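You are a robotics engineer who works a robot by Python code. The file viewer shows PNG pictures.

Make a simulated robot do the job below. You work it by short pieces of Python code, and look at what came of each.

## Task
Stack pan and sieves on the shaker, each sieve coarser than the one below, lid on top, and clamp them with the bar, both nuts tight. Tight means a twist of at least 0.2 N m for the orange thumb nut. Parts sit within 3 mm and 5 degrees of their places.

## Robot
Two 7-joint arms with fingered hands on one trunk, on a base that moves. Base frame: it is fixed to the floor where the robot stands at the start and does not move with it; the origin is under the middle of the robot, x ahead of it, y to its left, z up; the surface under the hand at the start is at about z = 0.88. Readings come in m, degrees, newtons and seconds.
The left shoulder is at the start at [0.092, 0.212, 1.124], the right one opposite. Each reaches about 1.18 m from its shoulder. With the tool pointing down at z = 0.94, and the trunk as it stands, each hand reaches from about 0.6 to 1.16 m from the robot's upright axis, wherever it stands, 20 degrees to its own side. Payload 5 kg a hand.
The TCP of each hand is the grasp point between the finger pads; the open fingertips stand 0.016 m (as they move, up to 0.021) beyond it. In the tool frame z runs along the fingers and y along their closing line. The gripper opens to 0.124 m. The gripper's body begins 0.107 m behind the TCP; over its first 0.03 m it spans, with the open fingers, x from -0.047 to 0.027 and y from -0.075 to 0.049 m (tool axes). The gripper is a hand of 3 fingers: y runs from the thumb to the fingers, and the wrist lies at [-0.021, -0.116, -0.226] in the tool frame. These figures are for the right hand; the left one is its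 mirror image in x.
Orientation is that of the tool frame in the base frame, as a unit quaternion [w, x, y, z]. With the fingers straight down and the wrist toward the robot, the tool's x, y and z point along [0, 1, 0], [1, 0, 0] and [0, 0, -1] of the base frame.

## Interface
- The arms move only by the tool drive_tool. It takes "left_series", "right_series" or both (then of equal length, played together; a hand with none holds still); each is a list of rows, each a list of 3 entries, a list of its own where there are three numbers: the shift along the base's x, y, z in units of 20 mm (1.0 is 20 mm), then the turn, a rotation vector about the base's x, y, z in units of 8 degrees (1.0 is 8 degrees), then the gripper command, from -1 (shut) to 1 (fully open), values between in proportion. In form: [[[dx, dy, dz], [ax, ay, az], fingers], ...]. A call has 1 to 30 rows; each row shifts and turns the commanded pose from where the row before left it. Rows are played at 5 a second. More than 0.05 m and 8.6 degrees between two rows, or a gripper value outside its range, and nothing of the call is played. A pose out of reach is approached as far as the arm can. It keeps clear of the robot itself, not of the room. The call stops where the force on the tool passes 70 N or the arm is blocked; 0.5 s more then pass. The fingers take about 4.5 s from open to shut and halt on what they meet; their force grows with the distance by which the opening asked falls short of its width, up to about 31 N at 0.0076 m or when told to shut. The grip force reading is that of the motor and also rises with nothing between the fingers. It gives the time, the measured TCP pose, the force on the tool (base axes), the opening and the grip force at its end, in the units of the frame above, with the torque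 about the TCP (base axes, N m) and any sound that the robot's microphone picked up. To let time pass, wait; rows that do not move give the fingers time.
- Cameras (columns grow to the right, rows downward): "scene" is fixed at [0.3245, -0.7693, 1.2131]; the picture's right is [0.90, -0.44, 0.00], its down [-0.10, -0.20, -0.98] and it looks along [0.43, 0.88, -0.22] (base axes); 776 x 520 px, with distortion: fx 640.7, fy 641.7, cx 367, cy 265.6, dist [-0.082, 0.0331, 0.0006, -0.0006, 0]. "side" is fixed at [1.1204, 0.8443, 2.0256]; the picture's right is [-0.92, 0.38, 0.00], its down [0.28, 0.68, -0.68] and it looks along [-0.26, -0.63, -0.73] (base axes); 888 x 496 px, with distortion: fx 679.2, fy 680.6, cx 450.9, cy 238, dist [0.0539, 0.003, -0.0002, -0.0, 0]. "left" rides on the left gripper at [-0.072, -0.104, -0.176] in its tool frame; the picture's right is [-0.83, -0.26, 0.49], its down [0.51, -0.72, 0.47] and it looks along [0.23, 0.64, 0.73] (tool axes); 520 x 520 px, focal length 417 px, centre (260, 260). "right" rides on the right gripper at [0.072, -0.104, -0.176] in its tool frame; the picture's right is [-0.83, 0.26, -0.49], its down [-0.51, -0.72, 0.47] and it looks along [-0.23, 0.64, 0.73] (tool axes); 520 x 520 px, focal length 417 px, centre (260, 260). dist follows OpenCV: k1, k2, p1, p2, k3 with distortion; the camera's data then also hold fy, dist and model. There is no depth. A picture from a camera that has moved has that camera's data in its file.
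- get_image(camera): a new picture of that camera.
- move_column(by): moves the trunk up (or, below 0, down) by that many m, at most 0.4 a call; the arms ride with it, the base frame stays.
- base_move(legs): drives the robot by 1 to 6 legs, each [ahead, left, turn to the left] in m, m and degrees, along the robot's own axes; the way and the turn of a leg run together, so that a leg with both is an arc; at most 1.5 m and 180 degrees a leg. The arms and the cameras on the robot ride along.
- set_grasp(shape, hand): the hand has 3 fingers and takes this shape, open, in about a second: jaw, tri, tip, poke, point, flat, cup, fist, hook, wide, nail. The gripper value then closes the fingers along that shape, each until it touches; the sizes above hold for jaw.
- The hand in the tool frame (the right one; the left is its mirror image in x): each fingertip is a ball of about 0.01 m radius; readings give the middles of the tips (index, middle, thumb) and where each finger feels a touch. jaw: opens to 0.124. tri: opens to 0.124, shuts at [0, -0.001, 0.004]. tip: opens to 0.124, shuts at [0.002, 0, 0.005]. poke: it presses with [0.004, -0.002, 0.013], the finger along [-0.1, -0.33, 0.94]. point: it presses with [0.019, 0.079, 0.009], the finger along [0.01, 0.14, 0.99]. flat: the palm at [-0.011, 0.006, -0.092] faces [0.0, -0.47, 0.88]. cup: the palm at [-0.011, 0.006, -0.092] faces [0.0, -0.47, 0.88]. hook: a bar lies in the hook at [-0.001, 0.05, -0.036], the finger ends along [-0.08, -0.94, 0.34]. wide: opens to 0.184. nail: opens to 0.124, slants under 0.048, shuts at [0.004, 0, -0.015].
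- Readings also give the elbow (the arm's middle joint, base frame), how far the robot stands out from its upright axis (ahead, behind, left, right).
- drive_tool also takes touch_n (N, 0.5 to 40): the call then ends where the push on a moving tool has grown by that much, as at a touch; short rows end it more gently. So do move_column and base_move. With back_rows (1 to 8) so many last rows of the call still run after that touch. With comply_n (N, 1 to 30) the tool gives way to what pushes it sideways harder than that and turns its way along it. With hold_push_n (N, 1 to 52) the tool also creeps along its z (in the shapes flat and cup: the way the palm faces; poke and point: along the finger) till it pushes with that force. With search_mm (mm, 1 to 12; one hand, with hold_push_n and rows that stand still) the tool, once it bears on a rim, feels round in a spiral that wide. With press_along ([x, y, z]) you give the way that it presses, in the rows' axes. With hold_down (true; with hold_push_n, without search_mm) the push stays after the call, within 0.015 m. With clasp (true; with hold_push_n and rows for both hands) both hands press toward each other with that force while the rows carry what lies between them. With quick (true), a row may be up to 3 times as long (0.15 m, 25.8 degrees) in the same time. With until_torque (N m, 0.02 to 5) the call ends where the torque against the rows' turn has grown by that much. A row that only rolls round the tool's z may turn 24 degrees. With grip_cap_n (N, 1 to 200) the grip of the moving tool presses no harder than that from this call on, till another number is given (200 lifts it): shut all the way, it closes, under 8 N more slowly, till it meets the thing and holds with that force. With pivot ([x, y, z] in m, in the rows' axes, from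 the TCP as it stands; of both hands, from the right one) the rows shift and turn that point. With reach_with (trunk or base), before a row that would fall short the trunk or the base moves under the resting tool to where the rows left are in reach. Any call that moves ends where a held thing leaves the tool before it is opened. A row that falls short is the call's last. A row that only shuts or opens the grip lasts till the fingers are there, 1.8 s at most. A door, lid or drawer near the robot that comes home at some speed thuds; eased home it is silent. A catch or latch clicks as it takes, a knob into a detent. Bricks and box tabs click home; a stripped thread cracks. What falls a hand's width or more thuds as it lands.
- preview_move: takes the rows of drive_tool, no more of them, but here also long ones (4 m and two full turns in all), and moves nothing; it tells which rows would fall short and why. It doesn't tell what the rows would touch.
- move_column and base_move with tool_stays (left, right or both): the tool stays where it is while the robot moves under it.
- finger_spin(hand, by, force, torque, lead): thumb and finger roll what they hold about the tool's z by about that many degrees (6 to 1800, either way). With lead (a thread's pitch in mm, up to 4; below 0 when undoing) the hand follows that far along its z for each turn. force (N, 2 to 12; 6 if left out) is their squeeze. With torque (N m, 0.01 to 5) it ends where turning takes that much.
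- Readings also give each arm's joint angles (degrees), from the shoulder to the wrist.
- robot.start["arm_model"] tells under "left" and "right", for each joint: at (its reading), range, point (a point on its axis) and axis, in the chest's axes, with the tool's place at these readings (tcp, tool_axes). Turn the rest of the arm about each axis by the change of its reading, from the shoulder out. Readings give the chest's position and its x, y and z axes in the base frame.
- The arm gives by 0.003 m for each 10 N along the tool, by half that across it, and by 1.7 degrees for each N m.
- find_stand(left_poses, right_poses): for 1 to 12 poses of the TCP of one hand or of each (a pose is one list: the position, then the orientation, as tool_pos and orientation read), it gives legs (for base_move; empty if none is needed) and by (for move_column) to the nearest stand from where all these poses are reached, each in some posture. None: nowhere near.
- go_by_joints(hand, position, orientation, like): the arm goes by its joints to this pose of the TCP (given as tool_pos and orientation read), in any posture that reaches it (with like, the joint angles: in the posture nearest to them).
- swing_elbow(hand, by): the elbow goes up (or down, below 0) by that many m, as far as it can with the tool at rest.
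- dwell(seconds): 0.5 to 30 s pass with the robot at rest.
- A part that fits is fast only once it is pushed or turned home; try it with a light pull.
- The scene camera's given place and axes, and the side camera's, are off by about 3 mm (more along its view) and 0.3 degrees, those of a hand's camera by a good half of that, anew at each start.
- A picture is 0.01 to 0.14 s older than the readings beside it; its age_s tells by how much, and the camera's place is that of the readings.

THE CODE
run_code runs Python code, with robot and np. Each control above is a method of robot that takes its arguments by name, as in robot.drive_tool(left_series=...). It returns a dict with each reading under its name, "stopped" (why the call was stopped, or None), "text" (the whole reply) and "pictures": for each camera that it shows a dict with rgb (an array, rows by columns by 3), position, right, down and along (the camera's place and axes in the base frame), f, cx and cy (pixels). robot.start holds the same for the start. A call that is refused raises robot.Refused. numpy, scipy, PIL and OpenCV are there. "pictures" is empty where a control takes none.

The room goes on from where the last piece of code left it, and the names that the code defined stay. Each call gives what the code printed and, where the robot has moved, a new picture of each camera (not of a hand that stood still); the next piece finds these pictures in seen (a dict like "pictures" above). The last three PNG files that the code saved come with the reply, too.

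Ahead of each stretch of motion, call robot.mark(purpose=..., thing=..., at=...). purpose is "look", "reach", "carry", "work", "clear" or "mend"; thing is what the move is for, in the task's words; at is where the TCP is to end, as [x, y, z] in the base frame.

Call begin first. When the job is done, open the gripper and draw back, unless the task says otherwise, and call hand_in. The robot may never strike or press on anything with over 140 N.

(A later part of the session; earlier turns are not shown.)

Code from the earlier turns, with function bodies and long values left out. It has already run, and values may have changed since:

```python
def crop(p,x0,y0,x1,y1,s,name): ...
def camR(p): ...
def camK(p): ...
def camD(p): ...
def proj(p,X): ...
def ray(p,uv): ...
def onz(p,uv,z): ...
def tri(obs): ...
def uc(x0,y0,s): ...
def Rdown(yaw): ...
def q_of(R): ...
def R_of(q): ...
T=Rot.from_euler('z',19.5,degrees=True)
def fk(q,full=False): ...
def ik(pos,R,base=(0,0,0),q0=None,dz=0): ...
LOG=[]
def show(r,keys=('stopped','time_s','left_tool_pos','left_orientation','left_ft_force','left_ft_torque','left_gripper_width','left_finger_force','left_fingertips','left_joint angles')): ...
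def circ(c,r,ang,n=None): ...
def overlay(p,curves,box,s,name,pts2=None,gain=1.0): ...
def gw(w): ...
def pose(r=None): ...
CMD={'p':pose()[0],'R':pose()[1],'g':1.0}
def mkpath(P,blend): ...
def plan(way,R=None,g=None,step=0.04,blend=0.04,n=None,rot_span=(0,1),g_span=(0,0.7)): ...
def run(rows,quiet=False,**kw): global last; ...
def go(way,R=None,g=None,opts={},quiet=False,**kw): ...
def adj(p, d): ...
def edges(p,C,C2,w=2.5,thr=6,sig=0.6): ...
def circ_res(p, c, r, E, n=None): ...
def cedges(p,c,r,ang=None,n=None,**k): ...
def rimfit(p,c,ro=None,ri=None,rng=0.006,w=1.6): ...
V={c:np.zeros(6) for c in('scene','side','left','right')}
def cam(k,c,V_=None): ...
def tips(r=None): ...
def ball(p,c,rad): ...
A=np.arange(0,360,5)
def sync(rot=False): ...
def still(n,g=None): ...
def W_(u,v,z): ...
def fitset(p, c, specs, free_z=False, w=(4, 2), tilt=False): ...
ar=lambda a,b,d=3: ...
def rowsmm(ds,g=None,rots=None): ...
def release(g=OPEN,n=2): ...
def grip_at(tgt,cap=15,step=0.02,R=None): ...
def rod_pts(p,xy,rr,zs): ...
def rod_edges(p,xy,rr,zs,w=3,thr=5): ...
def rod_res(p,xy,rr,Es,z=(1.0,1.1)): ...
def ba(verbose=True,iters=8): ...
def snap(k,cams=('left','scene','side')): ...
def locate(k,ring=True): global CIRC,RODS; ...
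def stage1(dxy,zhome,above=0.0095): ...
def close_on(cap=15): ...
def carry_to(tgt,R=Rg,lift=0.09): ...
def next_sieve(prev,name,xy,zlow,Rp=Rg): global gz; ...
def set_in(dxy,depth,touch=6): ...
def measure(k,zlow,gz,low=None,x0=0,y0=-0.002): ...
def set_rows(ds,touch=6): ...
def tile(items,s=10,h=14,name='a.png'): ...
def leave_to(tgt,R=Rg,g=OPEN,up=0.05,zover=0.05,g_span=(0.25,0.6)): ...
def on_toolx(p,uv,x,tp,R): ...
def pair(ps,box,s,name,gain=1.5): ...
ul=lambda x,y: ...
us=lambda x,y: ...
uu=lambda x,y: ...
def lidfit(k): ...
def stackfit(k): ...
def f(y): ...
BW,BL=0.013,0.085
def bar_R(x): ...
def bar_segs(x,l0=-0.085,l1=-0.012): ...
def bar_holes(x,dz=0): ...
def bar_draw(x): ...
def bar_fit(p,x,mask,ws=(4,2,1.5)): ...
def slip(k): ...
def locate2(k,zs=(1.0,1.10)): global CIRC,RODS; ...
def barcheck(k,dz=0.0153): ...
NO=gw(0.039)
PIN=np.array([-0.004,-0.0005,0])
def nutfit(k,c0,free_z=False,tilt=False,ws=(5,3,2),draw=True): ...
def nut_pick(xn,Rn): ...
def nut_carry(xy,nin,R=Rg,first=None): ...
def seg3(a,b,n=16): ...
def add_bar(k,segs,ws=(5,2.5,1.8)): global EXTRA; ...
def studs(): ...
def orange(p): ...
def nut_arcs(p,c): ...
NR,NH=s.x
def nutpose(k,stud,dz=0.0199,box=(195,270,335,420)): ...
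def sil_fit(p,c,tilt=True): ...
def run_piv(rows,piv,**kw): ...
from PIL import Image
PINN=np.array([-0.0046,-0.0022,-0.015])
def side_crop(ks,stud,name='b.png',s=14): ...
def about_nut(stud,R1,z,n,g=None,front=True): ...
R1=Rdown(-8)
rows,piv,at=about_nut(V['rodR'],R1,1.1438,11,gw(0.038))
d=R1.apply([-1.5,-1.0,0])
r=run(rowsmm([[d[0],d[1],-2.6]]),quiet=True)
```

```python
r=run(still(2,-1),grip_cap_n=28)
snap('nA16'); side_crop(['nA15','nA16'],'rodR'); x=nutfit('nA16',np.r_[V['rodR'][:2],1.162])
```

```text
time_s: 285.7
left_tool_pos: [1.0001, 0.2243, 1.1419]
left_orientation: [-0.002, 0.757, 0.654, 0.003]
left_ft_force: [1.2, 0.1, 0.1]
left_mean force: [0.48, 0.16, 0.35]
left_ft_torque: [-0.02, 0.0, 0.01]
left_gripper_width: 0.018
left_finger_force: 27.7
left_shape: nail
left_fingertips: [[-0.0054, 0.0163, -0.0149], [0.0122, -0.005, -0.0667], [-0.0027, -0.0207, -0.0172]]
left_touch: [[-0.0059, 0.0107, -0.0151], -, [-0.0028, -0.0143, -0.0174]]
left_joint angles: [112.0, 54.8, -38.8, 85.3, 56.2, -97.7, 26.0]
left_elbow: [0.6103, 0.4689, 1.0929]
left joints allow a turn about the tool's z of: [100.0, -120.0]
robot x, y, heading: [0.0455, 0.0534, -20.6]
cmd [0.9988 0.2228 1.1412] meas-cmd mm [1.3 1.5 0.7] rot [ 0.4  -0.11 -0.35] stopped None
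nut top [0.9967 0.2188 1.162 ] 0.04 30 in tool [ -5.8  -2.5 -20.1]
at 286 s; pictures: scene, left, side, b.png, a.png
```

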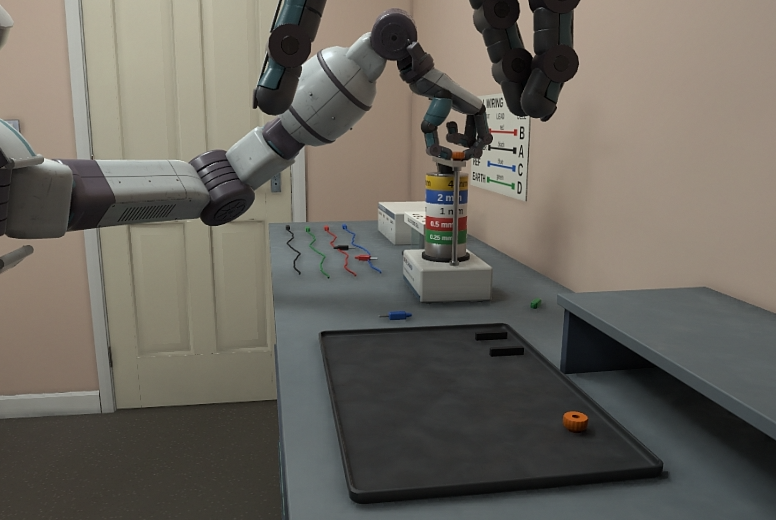

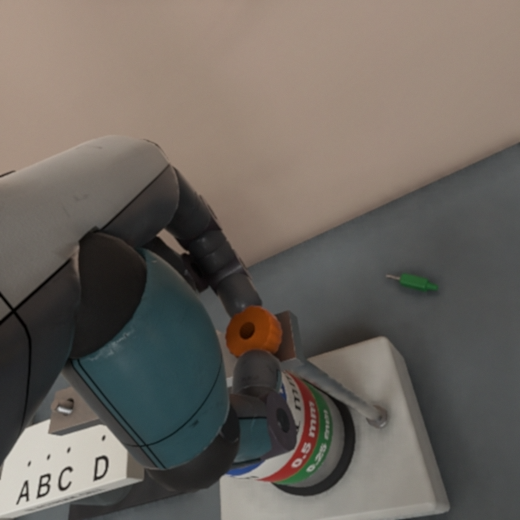

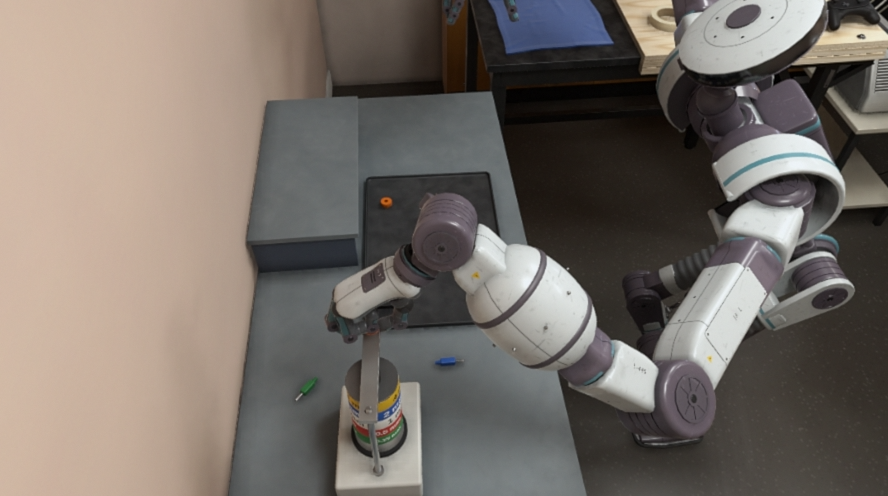

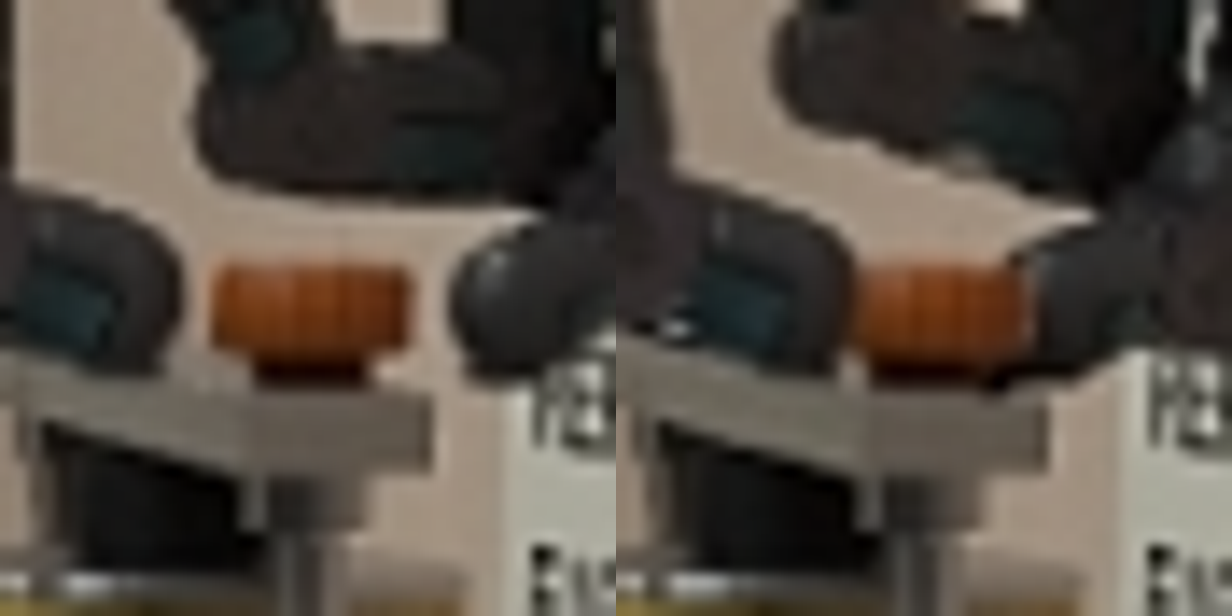

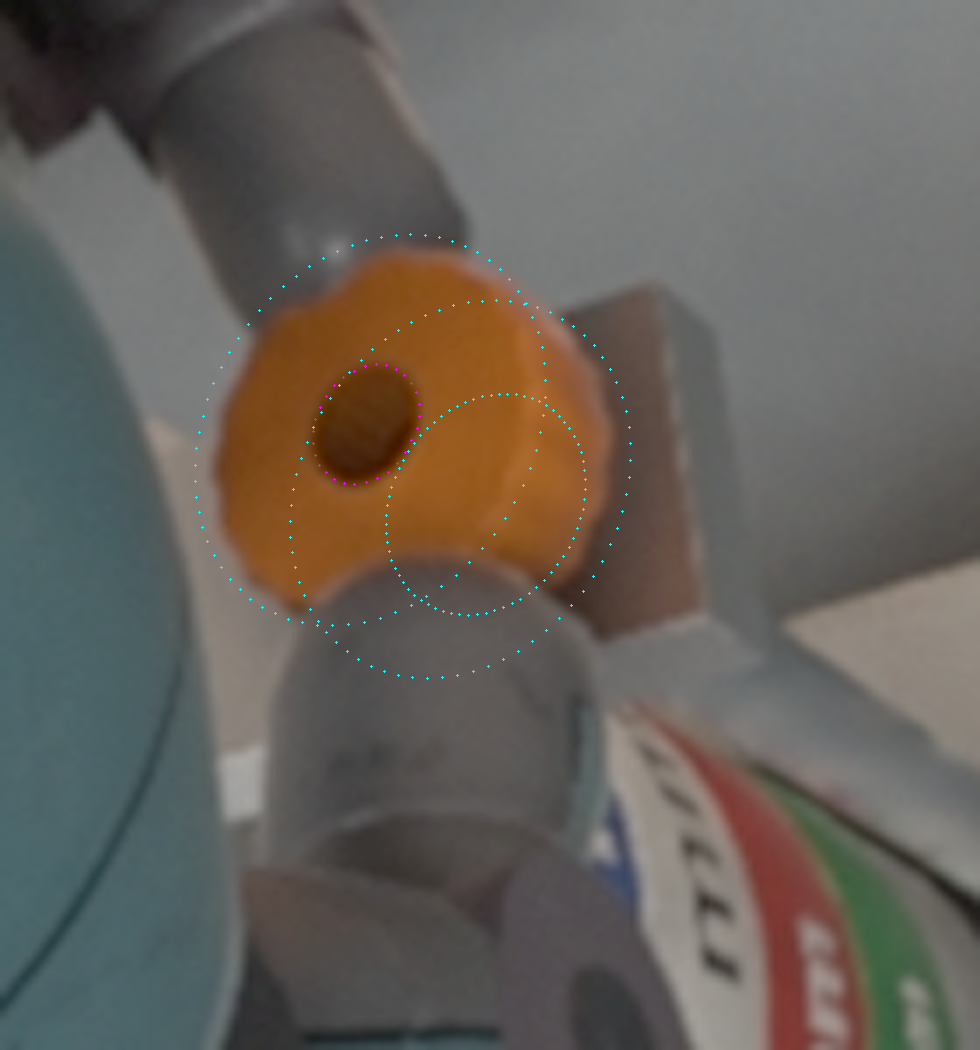

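```python
def twist(deg,n,tq,nt):
    tp,tR=pose(); piv=tR.apply([nt[0],nt[1],-0.016])
    r=run_piv(rowsmm([[0,0,0]]*n,-1,[[0,0,-deg/n]]*n),piv,until_torque=tq)
    tp,tR=pose(); F=np.array(r['left_ft_force']); M=np.array(r['left_ft_torque'])
    print('yaw',np.degrees(np.arctan2(*tR.apply([0,1,0])[[1,0]])).round(1),'torque about nut',(M-np.cross(tR.apply([nt[0],nt[1],-0.016]),F)).round(3))
    return r
r=twist(42,16,0.33,(-0.005,-0.002))
snap('nA17'); side_crop(['nA16','nA17'],'rodR')
def hand_crop(ks,name='a.png',box=(205,285,305,385),s=7,gain=1.5):
    Image.fromarray(np.hstack([np.clip(np.array(Image.fromarray(cam(k,'left')['rgb']).crop(box).resize(((box[2]-box[0])*s,(box[3]-box[1])*s),Image.BICUBIC))*gain,0,255).astype(np.uint8) for k in ks])).save(name)
hand_crop(['nA16','nA17'])
```

```text
time_s: 291.4
left_tool_pos: [1.0047, 0.2237, 1.1418]
left_orientation: [-0.001, 0.938, 0.346, -0.001]
left_ft_force: [10.0, 5.7, 1.0]
left_ft_torque: [-0.16, 0.07, 0.35]
left_gripper_width: 0.017
left_finger_force: 27.8
left_shape: nail
left_fingertips: [[-0.0049, 0.0178, -0.0142], [0.0133, -0.0026, -0.0713], [-0.0032, -0.0204, -0.0162]]
left_touch: [[-0.0067, 0.012, -0.0147], -, [-0.0046, -0.0128, -0.017]]
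left_joint angles: [112.7, 52.5, -34.4, 72.3, 77.2, -95.3, -16.9]
left_elbow: [0.622, 0.4579, 1.0935]
left joints allow a turn about the tool's z of: [60.0, -160.0]
robot x, y, heading: [0.0456, 0.0534, -20.6]
cmd [0.9988 0.2228 1.1412] meas-cmd mm [5.9 0.9 0.6] rot [0.07 0.15 0.5 ] stopped None
yaw -49.5 torque about nut [-0.067 -0.095  0.361]
at 291 s; pictures: scene, left, side, b.png, a.png
```

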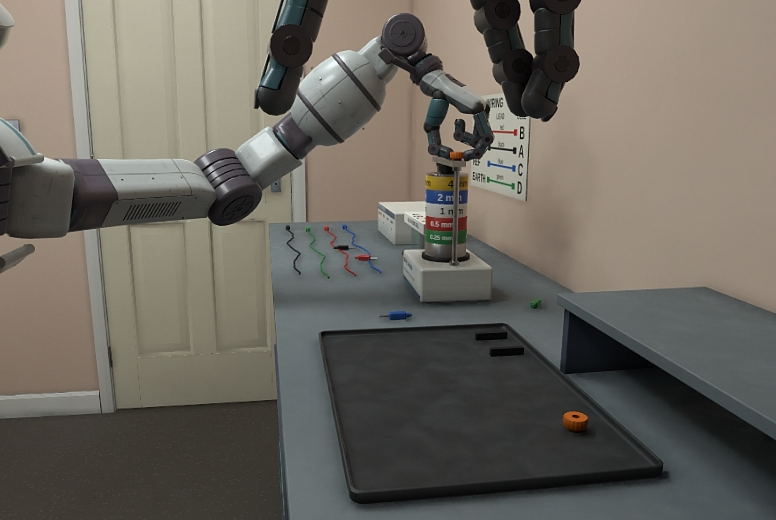

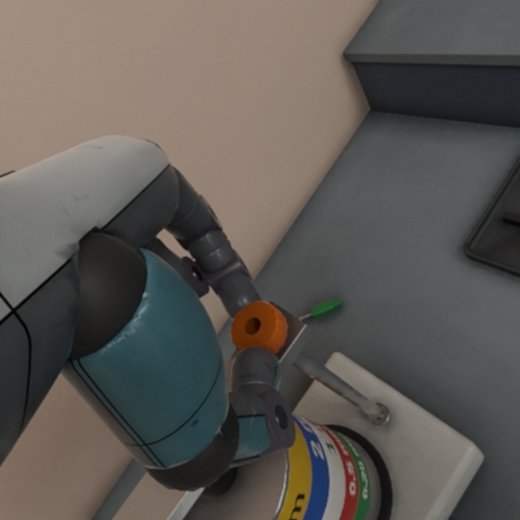

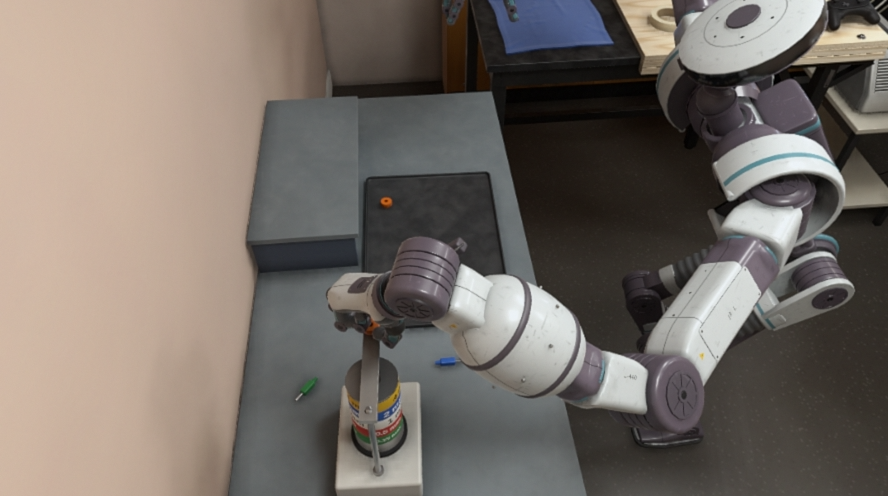

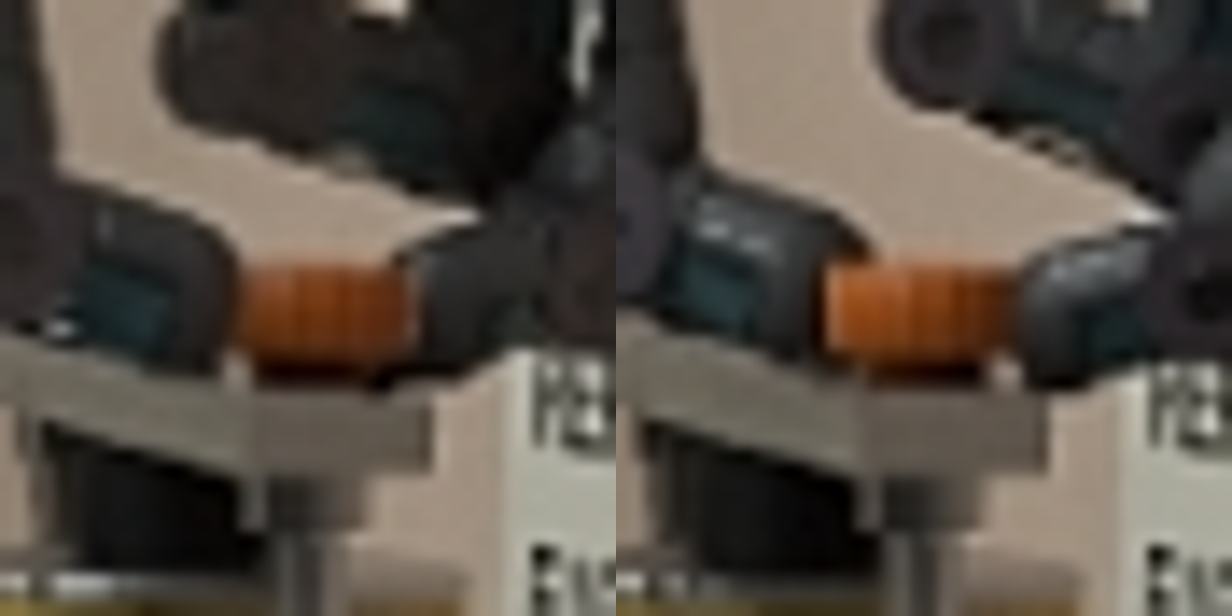

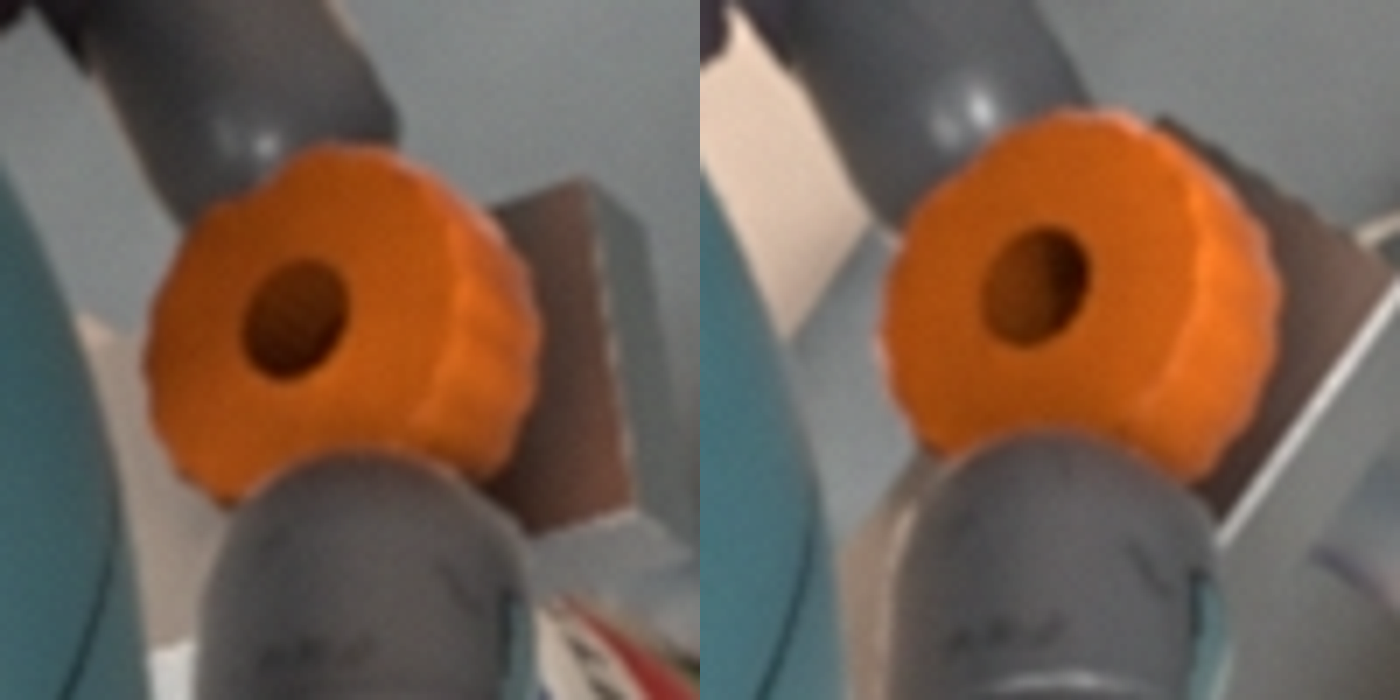

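```python
robot.mark(purpose='clear',thing='thumb nut',at=(CMD['p']+[0,0,0.045]).tolist())
r=run(still(1,gw(0.042)),grip_cap_n=7); print(r.get('left_touch'))
snap('nA18'); side_crop(['nA15','nA18'],'rodR')
nutB=np.array([0.8153,-0.2952,0.9023]); Rn=Rdown(-95)
tgtB=np.r_[nutB[:2]-Rn.apply(PIN)[:2],0.892]
rows=leave_to(tgtB,Rn,g=NO,up=0.045,zover=0.13)
print(len(rows),robot.preview_move(left_series=rows)['text'])
P=CMD['p']+np.cumsum([np.array(a[0])*.02 for a in rows],0); yw=-50+np.cumsum([a[1][2]*8 for a in rows])
print(np.c_[T.apply(P),yw].round(3)); print(PIN, T.apply(nutB))
```

```text
time_s: 294.7
left_tool_pos: [1.0042, 0.2244, 1.1444]
left_orientation: [0.003, 0.936, 0.352, 0.0]
left_ft_force: [0.5, -0.6, 0.1]
left_mean force: [4.87, 1.17, -0.02]
left_ft_torque: [-0.01, -0.03, 0.02]
left_gripper_width: 0.042
left_finger_force: 0.0
left_shape: nail
left_fingertips: [[-0.0038, 0.0309, -0.0144], [0.0124, -0.0047, -0.057], [-0.0025, -0.0318, -0.0166]]
left_joint angles: [112.6, 52.6, -34.3, 72.2, 77.1, -95.1, -16.4]
left_elbow: [0.6219, 0.4579, 1.0933]
left joints allow a turn about the tool's z of: [60.0, -160.0]
robot x, y, heading: [0.0455, 0.0534, -20.6]
cmd [1.0013 0.2198 1.1412] meas-cmd mm [2.9 4.6 3.2] rot [-0.32 -0.12  1.22] stopped None
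None
23 every row is in reach
left fingertips at the last pose, as now bent (base frame): [[0.812, -0.325, 0.907], [0.832, -0.29, 0.95], [0.819, -0.262, 0.909]]
[[  0.871   0.541   1.148 -50.   ]
 [  0.87    0.541   1.17  -50.   ]
 [  0.845   0.541   1.186 -50.   ]
 [  0.803   0.541   1.186 -50.   ]
 [  0.761   0.533   1.184 -50.   ]
 [  0.744   0.498   1.173 -50.   ]
 [  0.751   0.459   1.161 -50.   ]
 [  0.762   0.419   1.149 -51.875]
 [  0.772   0.38    1.138 -55.625]
 [  0.782   0.34    1.126 -59.375]
 [  0.792   0.301   1.114 -63.125]
 [  0.802   0.261   1.102 -66.875]
 [  0.812   0.222   1.09  -70.625]
 [  0.823   0.182   1.078 -74.375]
 [  0.833   0.143   1.066 -78.125]
 [  0.843   0.103   1.055 -81.875]
 [  0.853   0.063   1.043 -85.625]
 [  0.863   0.025   1.029 -89.375]
 [  0.87   -0.002   0.998 -93.125]
 [  0.871  -0.006   0.956 -95.   ]
 [  0.871  -0.006   0.92  -95.   ]
 [  0.871  -0.006   0.899 -95.   ]
 [  0.871  -0.006   0.892 -95.   ]]
[-0.004  -0.0005  0.    ] [ 0.8671 -0.0061  0.9023]
at 295 s; pictures: scene, left, side, b.png
```

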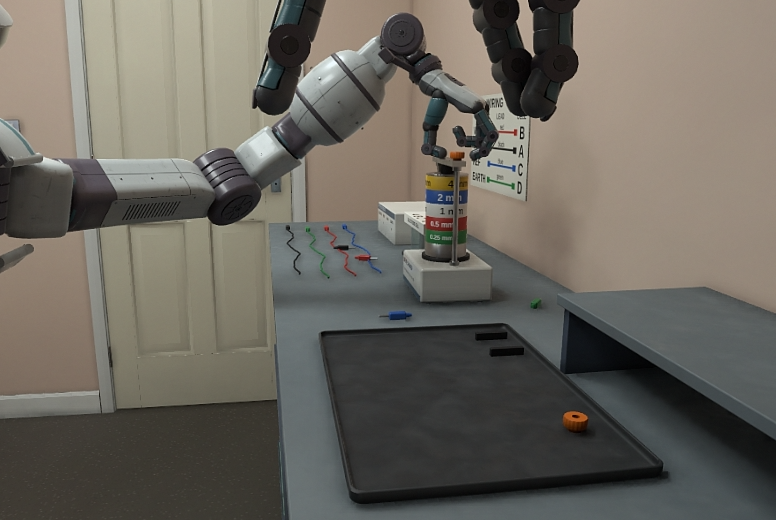

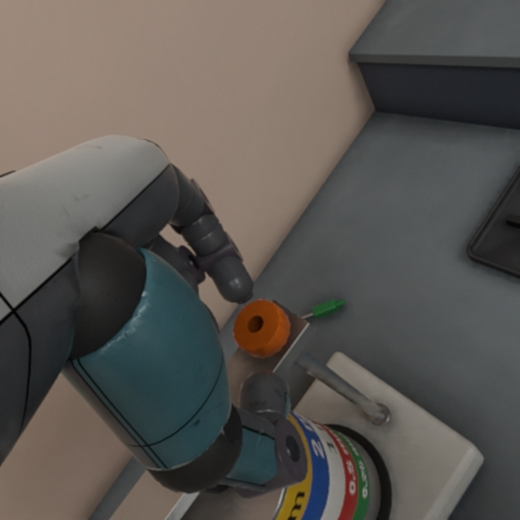

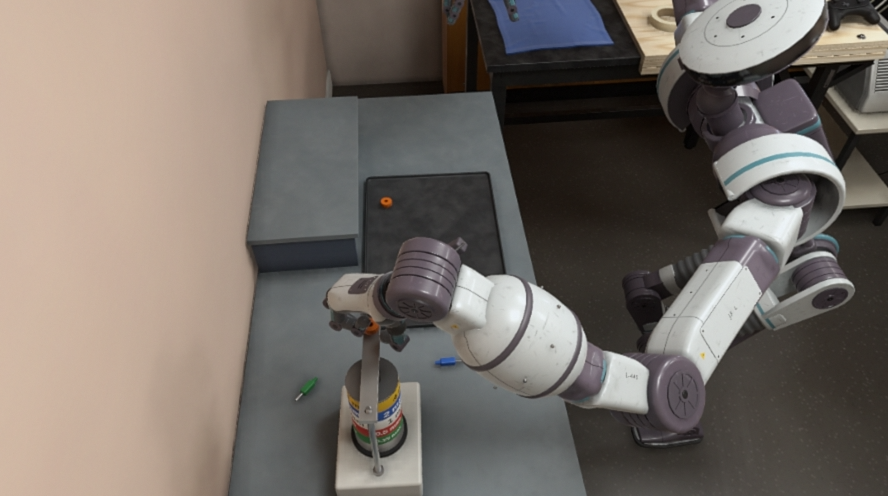

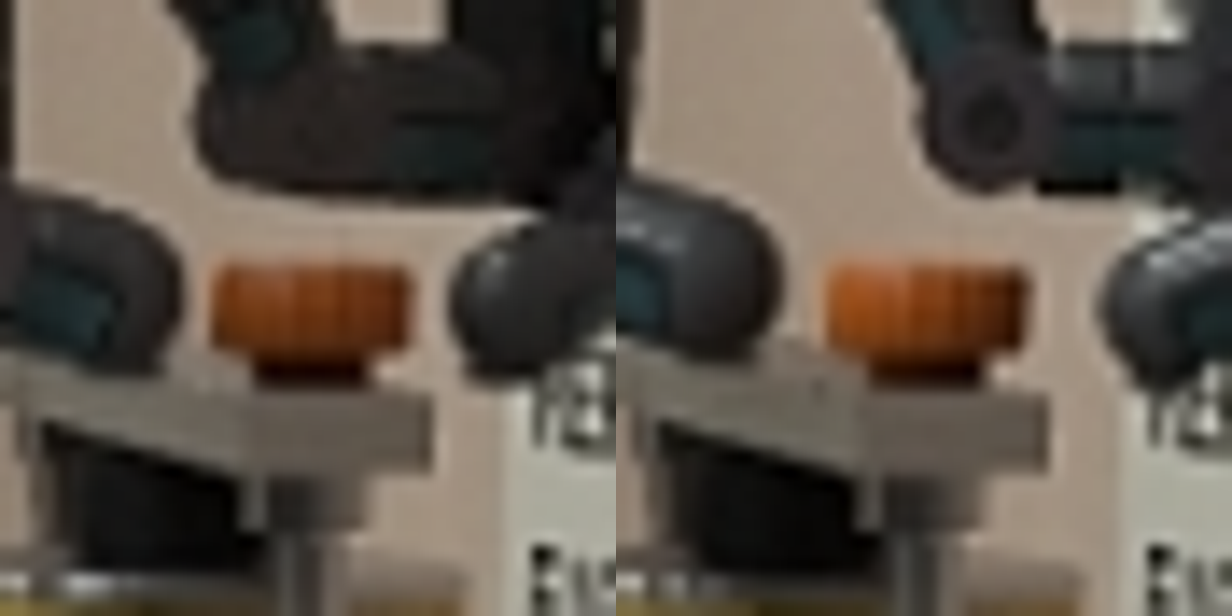

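```python
sync(rot=True)
Rn=Rdown(-100); tgtB=np.r_[nutB[:2]-Rn.apply(PIN)[:2],0.892]
p0=CMD['p'].copy(); u0,v0,_=T.apply(p0); ub,vb,_=T.apply(tgtB)
way=[p0+[0,0,0.04],W_(u0-0.01,v0-0.11,p0[2]+0.04),W_(ub-0.02,vb+0.01,1.05),W_(ub-0.006,vb,0.935)]
rows=plan(way,Rn,NO,blend=[0.016,0.05,0.06],step=0.04,rot_span=(0.2,0.75),g_span=(0.25,0.6))[0]
t=robot.preview_move(left_series=rows)['text']; print(len(rows),t); assert t.startswith('every row')
P=CMD['p']+np.cumsum([np.array(a[0])*.02 for a in rows],0); yw=-49+np.cumsum([a[1][2]*8 for a in rows])
print(np.c_[T.apply(P),yw].round(3))
robot.mark(purpose='reach',thing='thumb nut',at=[*tgtB[:2],0.883])
r=run(rows)
snap('nB1'); xn=nutfit('nB1',nutB,ws=(10,6,3,2),draw=False)
p=cam('nB1','left'); u=proj(p,xn[:3])[0].astype(int)
overlay(p,[circ(xn[:3],.0041,A),circ(xn[:3],NR,A),circ(xn[:3]-[0,0,NH],NR,A)],(u[0]-50,u[1]-50,u[0]+50,u[1]+50),8,'a.png',gain=1.4)
```

```text
20 every row is in reach
left fingertips at the last pose, as now bent (base frame): [[0.8, -0.327, 0.947], [0.824, -0.295, 0.99], [0.814, -0.265, 0.949]]
[[   0.872    0.547    1.151  -49.   ]
 [   0.872    0.547    1.172  -49.   ]
 [   0.869    0.519    1.184  -49.   ]
 [   0.865    0.478    1.184  -49.   ]
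 [   0.863    0.437    1.181  -49.548]
 [   0.861    0.397    1.172  -55.026]
 [   0.86     0.358    1.16   -60.504]
 [   0.859    0.318    1.148  -65.982]
 [   0.858    0.279    1.135  -71.46 ]
 [   0.857    0.24     1.123  -76.938]
 [   0.856    0.201    1.111  -82.416]
 [   0.855    0.161    1.099  -87.894]
 [   0.854    0.122    1.087  -93.372]
 [   0.853    0.083    1.074  -98.85 ]
 [   0.852    0.044    1.061 -100.219]
 [   0.854    0.013    1.034 -100.219]
 [   0.858   -0.       0.996 -100.219]
 [   0.862   -0.004    0.962 -100.219]
 [   0.864   -0.005    0.942 -100.219]
 [   0.865   -0.006    0.935 -100.219]]
time_s: 299.2
left_tool_pos: [0.8089, -0.2976, 0.9312]
left_orientation: [-0.004, 0.995, -0.1, 0.002]
left_ft_force: [0.2, -0.6, 0.0]
left_ft_torque: [0.02, -0.02, 0.0]
left_gripper_width: 0.0402
left_finger_force: 0.1
left_shape: nail
left_fingertips: [[-0.0039, 0.0299, -0.0141], [0.0127, -0.0043, -0.0572], [-0.0036, -0.0312, -0.0162]]
left_joint angles: [102.7, 16.1, -48.1, 76.4, 78.6, -85.9, -32.0]
left_elbow: [0.6551, 0.1632, 0.9758]
left joints allow a turn about the tool's z of: [90.0, -220.0]
robot x, y, heading: [0.0455, 0.0534, -20.6]
cmd [ 0.8135 -0.2944  0.935 ] meas-cmd mm [-4.6 -3.2 -3.8] rot [ 0.44 -0.27 -1.48] stopped None
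nut top [ 0.8173 -0.2955  0.9023] 0.07 19 in tool [ 7.7 -3.5 29. ]
at 299 s; pictures: scene, left, side, a.png
```

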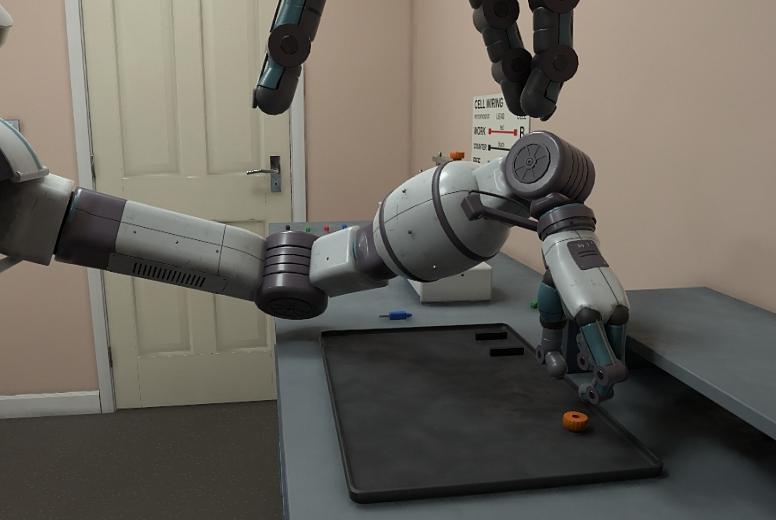

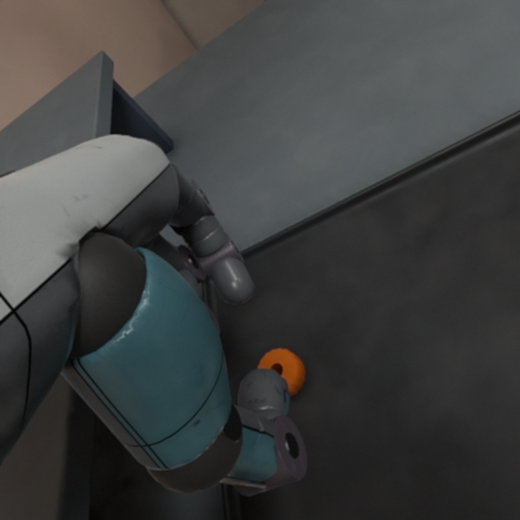

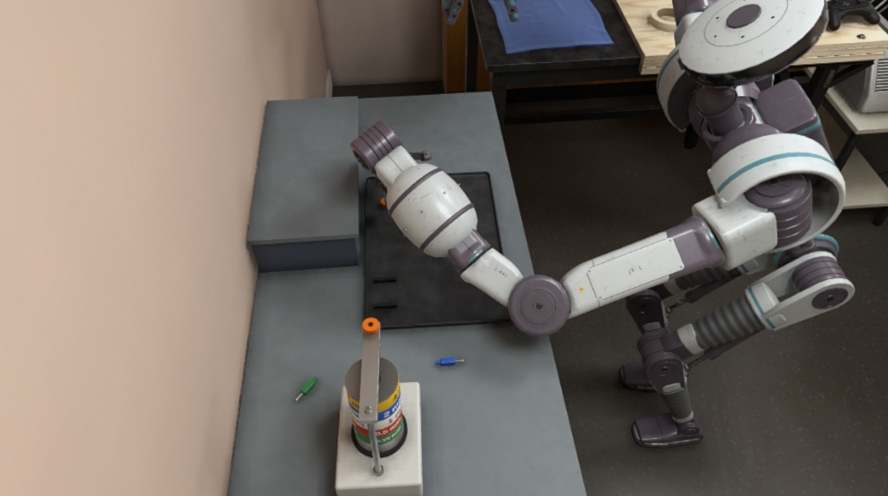

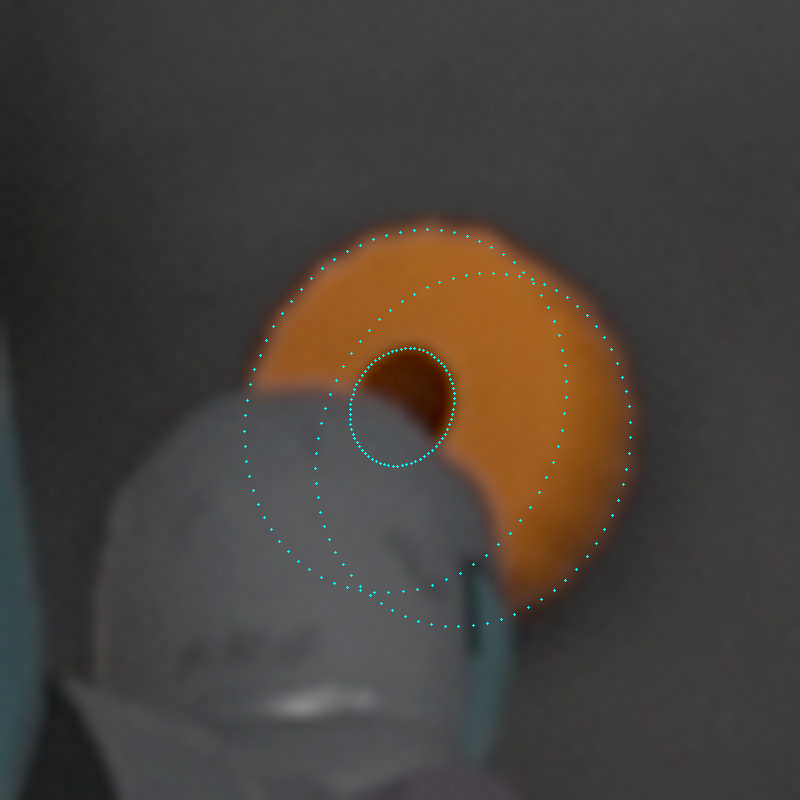

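```python
r=robot.swing_elbow(hand='left',by=0.07); last=r; LOG.append(r); show(r); print(r['stopped'])
snap('nB2'); xn=nutfit('nB2',xn[:3],ws=(6,3,2),draw=False)
```

```text
time_s: 300.3
left_tool_pos: [0.809, -0.2974, 0.9312]
left_orientation: [-0.005, 0.995, -0.1, 0.003]
left_ft_force: [0.3, 0.1, -0.3]
left_ft_torque: [-0.01, -0.01, -0.01]
left_gripper_width: 0.0402
left_finger_force: 0.1
left_shape: nail
left_fingertips: [[-0.0039, 0.0299, -0.0141], [0.0127, -0.0043, -0.0572], [-0.0036, -0.0312, -0.0162]]
left_joint angles: [111.6, 21.7, -64.7, 76.4, 91.5, -75.0, -31.1]
left_elbow: [0.6765, 0.1981, 1.0426]
robot x, y, heading: [0.0455, 0.0534, -20.6]
None
nut top [ 0.8174 -0.2957  0.9023] 0.07 19 in tool [ 7.8 -3.1 29. ]
at 300 s; pictures: scene, side
```

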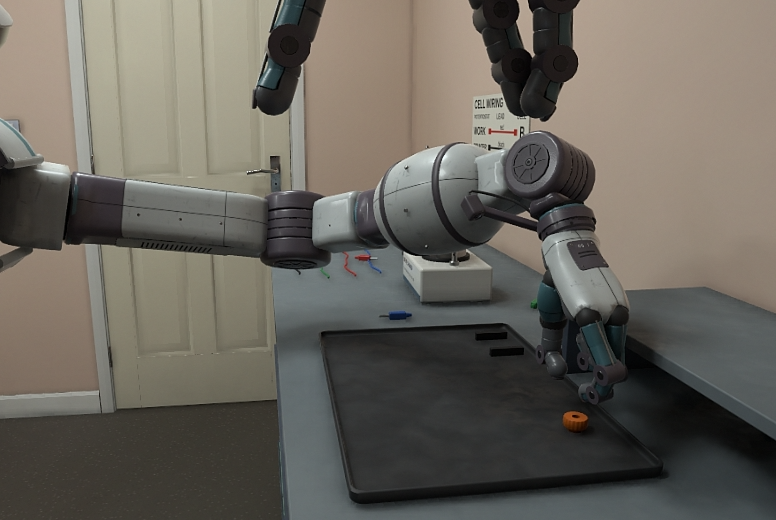

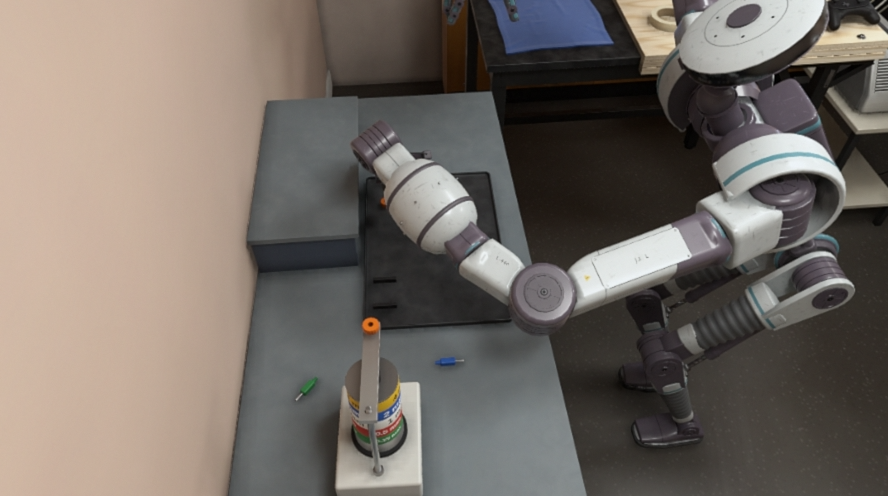

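```python
sync(rot=True); Rn=CMD['R']
tp,tR=pose(); t=tR.inv().apply(xn[:3]-tp)*1000; d=tR.apply([t[0]+3.7,t[1]+0.8,0]); dz=(tp[2]-0.893)*1000
r=set_rows([[d[0]*.5,d[1]*.5,-dz*.25],[d[0]*.35,d[1]*.35,-dz*.25],[d[0]*.15,d[1]*.15,-dz*.25],[0,0,-dz*.25]],touch=4)
print(r['left_elbow'],r.get('left_touch'))
snap('nB3'); xn=nutfit('nB3',xn[:3],ws=(8,4,2))
if not r['stopped']:
    t=nut_pick(xn,Rn); print(t,last['left_elbow'])
```

```text
cmd [ 0.8207 -0.2975  0.893 ] meas-cmd mm [1.7 0.6 0.6] rot [-0.1   0.13  0.  ] stopped None
{'left_tool_pos': [0.8224, -0.2969, 0.8936], 'left_ft_force': [-0.5, 0.4, -0.6], 'left_ft_torque': [0.01, 0.0, 0.02], 'left_gripper_width': 0.0402}
[]
[0.6746, 0.198, 1.0248] None
nut top [ 0.8175 -0.296   0.9023] 0.04 30 in tool [-4.9  0.  -8.7]
cmd [ 0.8194 -0.2975  0.882 ] meas-cmd mm [1.4 1.3 1.6] rot [-0.11  0.01 -0.11] stopped None
{'left_tool_pos': [0.8208, -0.2962, 0.8836], 'left_ft_force': [-0.1, 0.3, -1.3], 'left_ft_torque': [0.0, -0.01, 0.01], 'left_gripper_width': 0.0402}
[]
None
nut top [ 0.8162 -0.2966  0.9023] 0.05 30 in tool [ -4.4   1.2 -18.7]
[ -4.3646   1.2032 -18.7338] [0.6708, 0.2009, 1.0197]
at 304 s; pictures: scene, left, side, a.png
```

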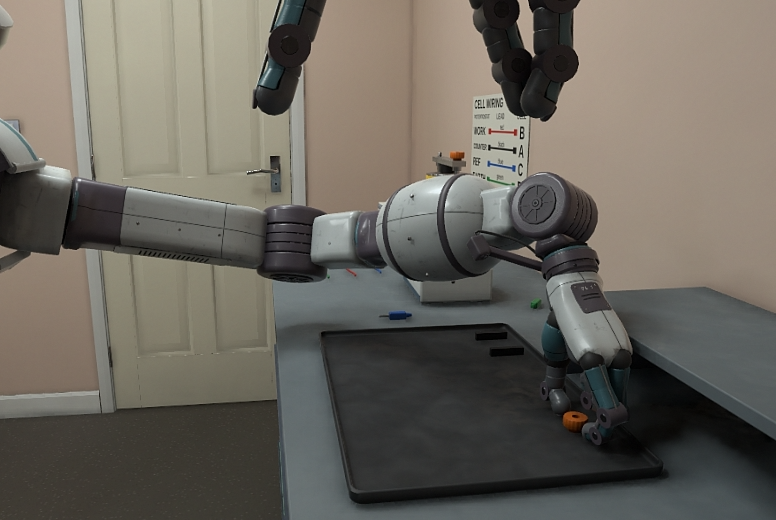

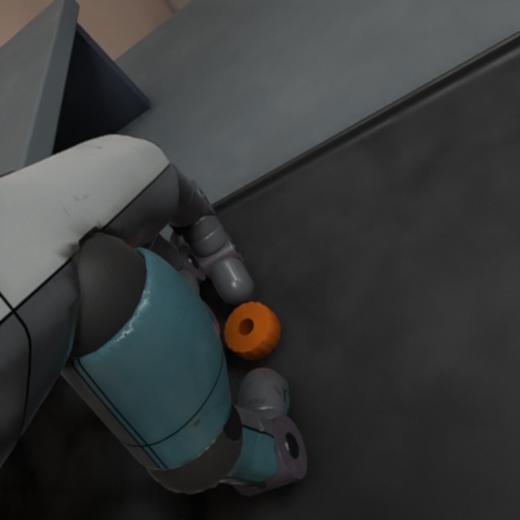

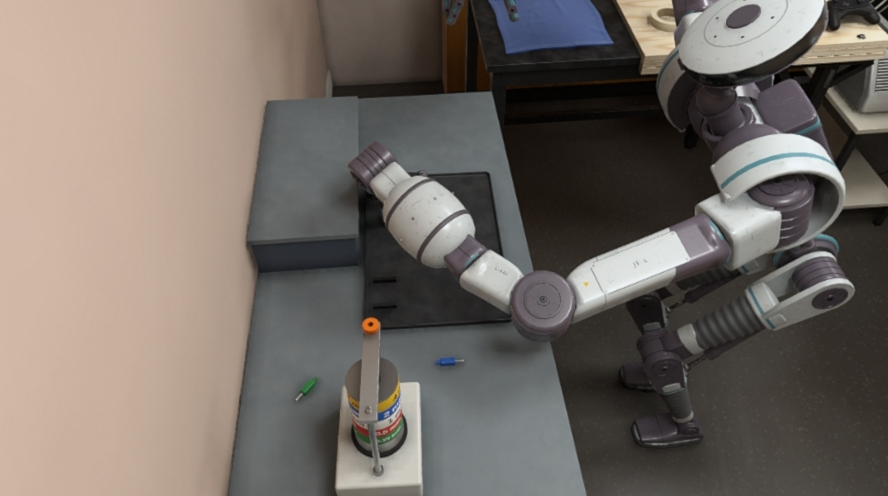

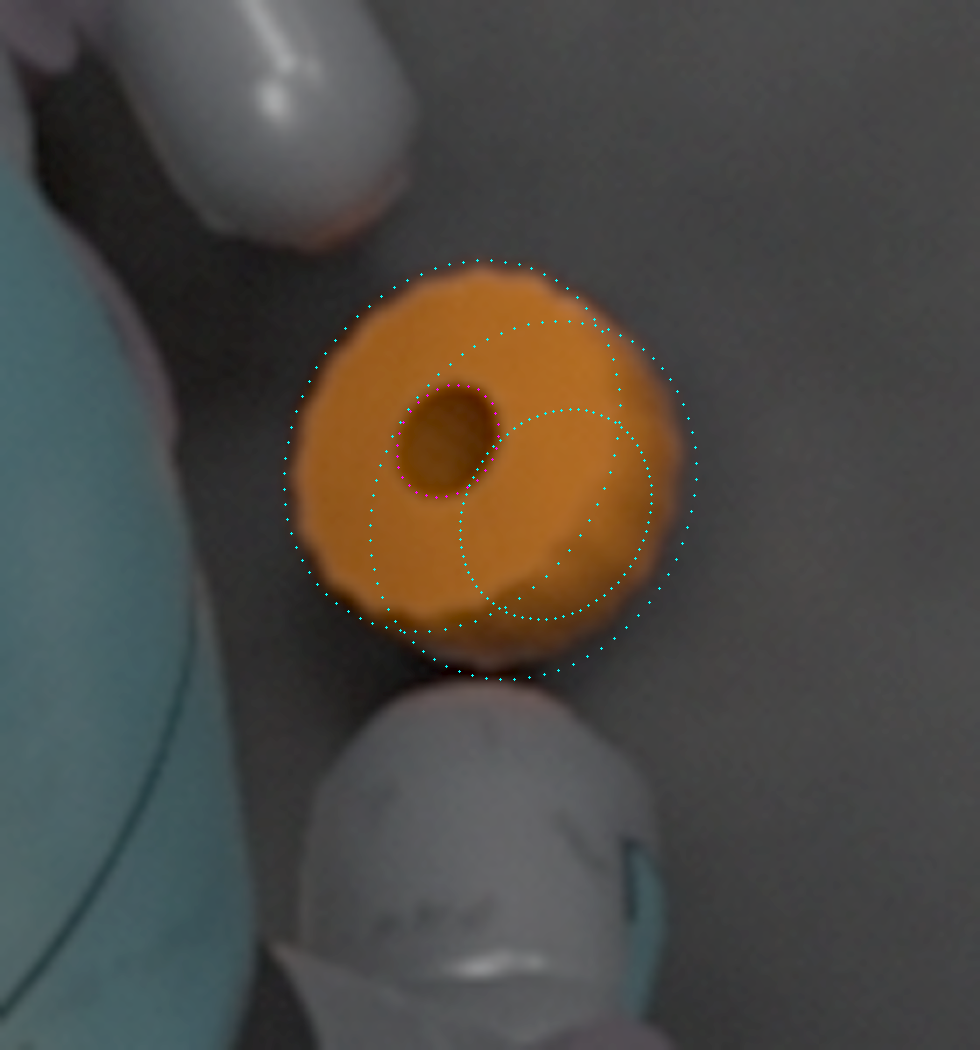

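```python
d=Rn.apply([-0.2,1.8,0])
r=run(rowsmm([[d[0],d[1],-0.7]])+still(2,-1),grip_cap_n=7)
snap('nB4'); xn=nutfit('nB4',xn[:3],ws=(8,4,2)); tp,tR=pose(); ninB=tR.inv().apply(xn[:3]-tp); print(ninB)
```

```text
time_s: 305.8
left_tool_pos: [0.8192, -0.298, 0.8827]
left_orientation: [-0.004, 0.995, -0.1, 0.003]
left_ft_force: [0.2, -0.4, -0.9]
left_mean force: [-0.08, 0.03, 0.26]
left_ft_torque: [0.01, 0.0, 0.0]
left_gripper_width: 0.0203
left_finger_force: 7.2
left_shape: nail
left_fingertips: [[-0.0049, 0.0184, -0.0143], [0.0123, -0.0053, -0.0662], [-0.0029, -0.0218, -0.0166]]
left_touch: [[-0.0064, 0.0111, -0.0152], -, [-0.0018, -0.0138, -0.0162]]
left_joint angles: [108.9, 21.5, -65.8, 74.5, 90.6, -72.4, -34.0]
left_elbow: [0.6724, 0.1962, 1.0215]
left joints allow a turn about the tool's z of: [80.0, -220.0]
robot x, y, heading: [0.0455, 0.0534, -20.6]
cmd [ 0.8189 -0.2993  0.8813] meas-cmd mm [0.3 1.3 1.4] rot [-0.11  0.01 -0.  ] stopped None
nut top [ 0.8165 -0.2947  0.9023] 0.06 30 in tool [ -3.2  -2.8 -19.6]
[-0.0032 -0.0028 -0.0196]
at 306 s; pictures: scene, left, side, a.png
```

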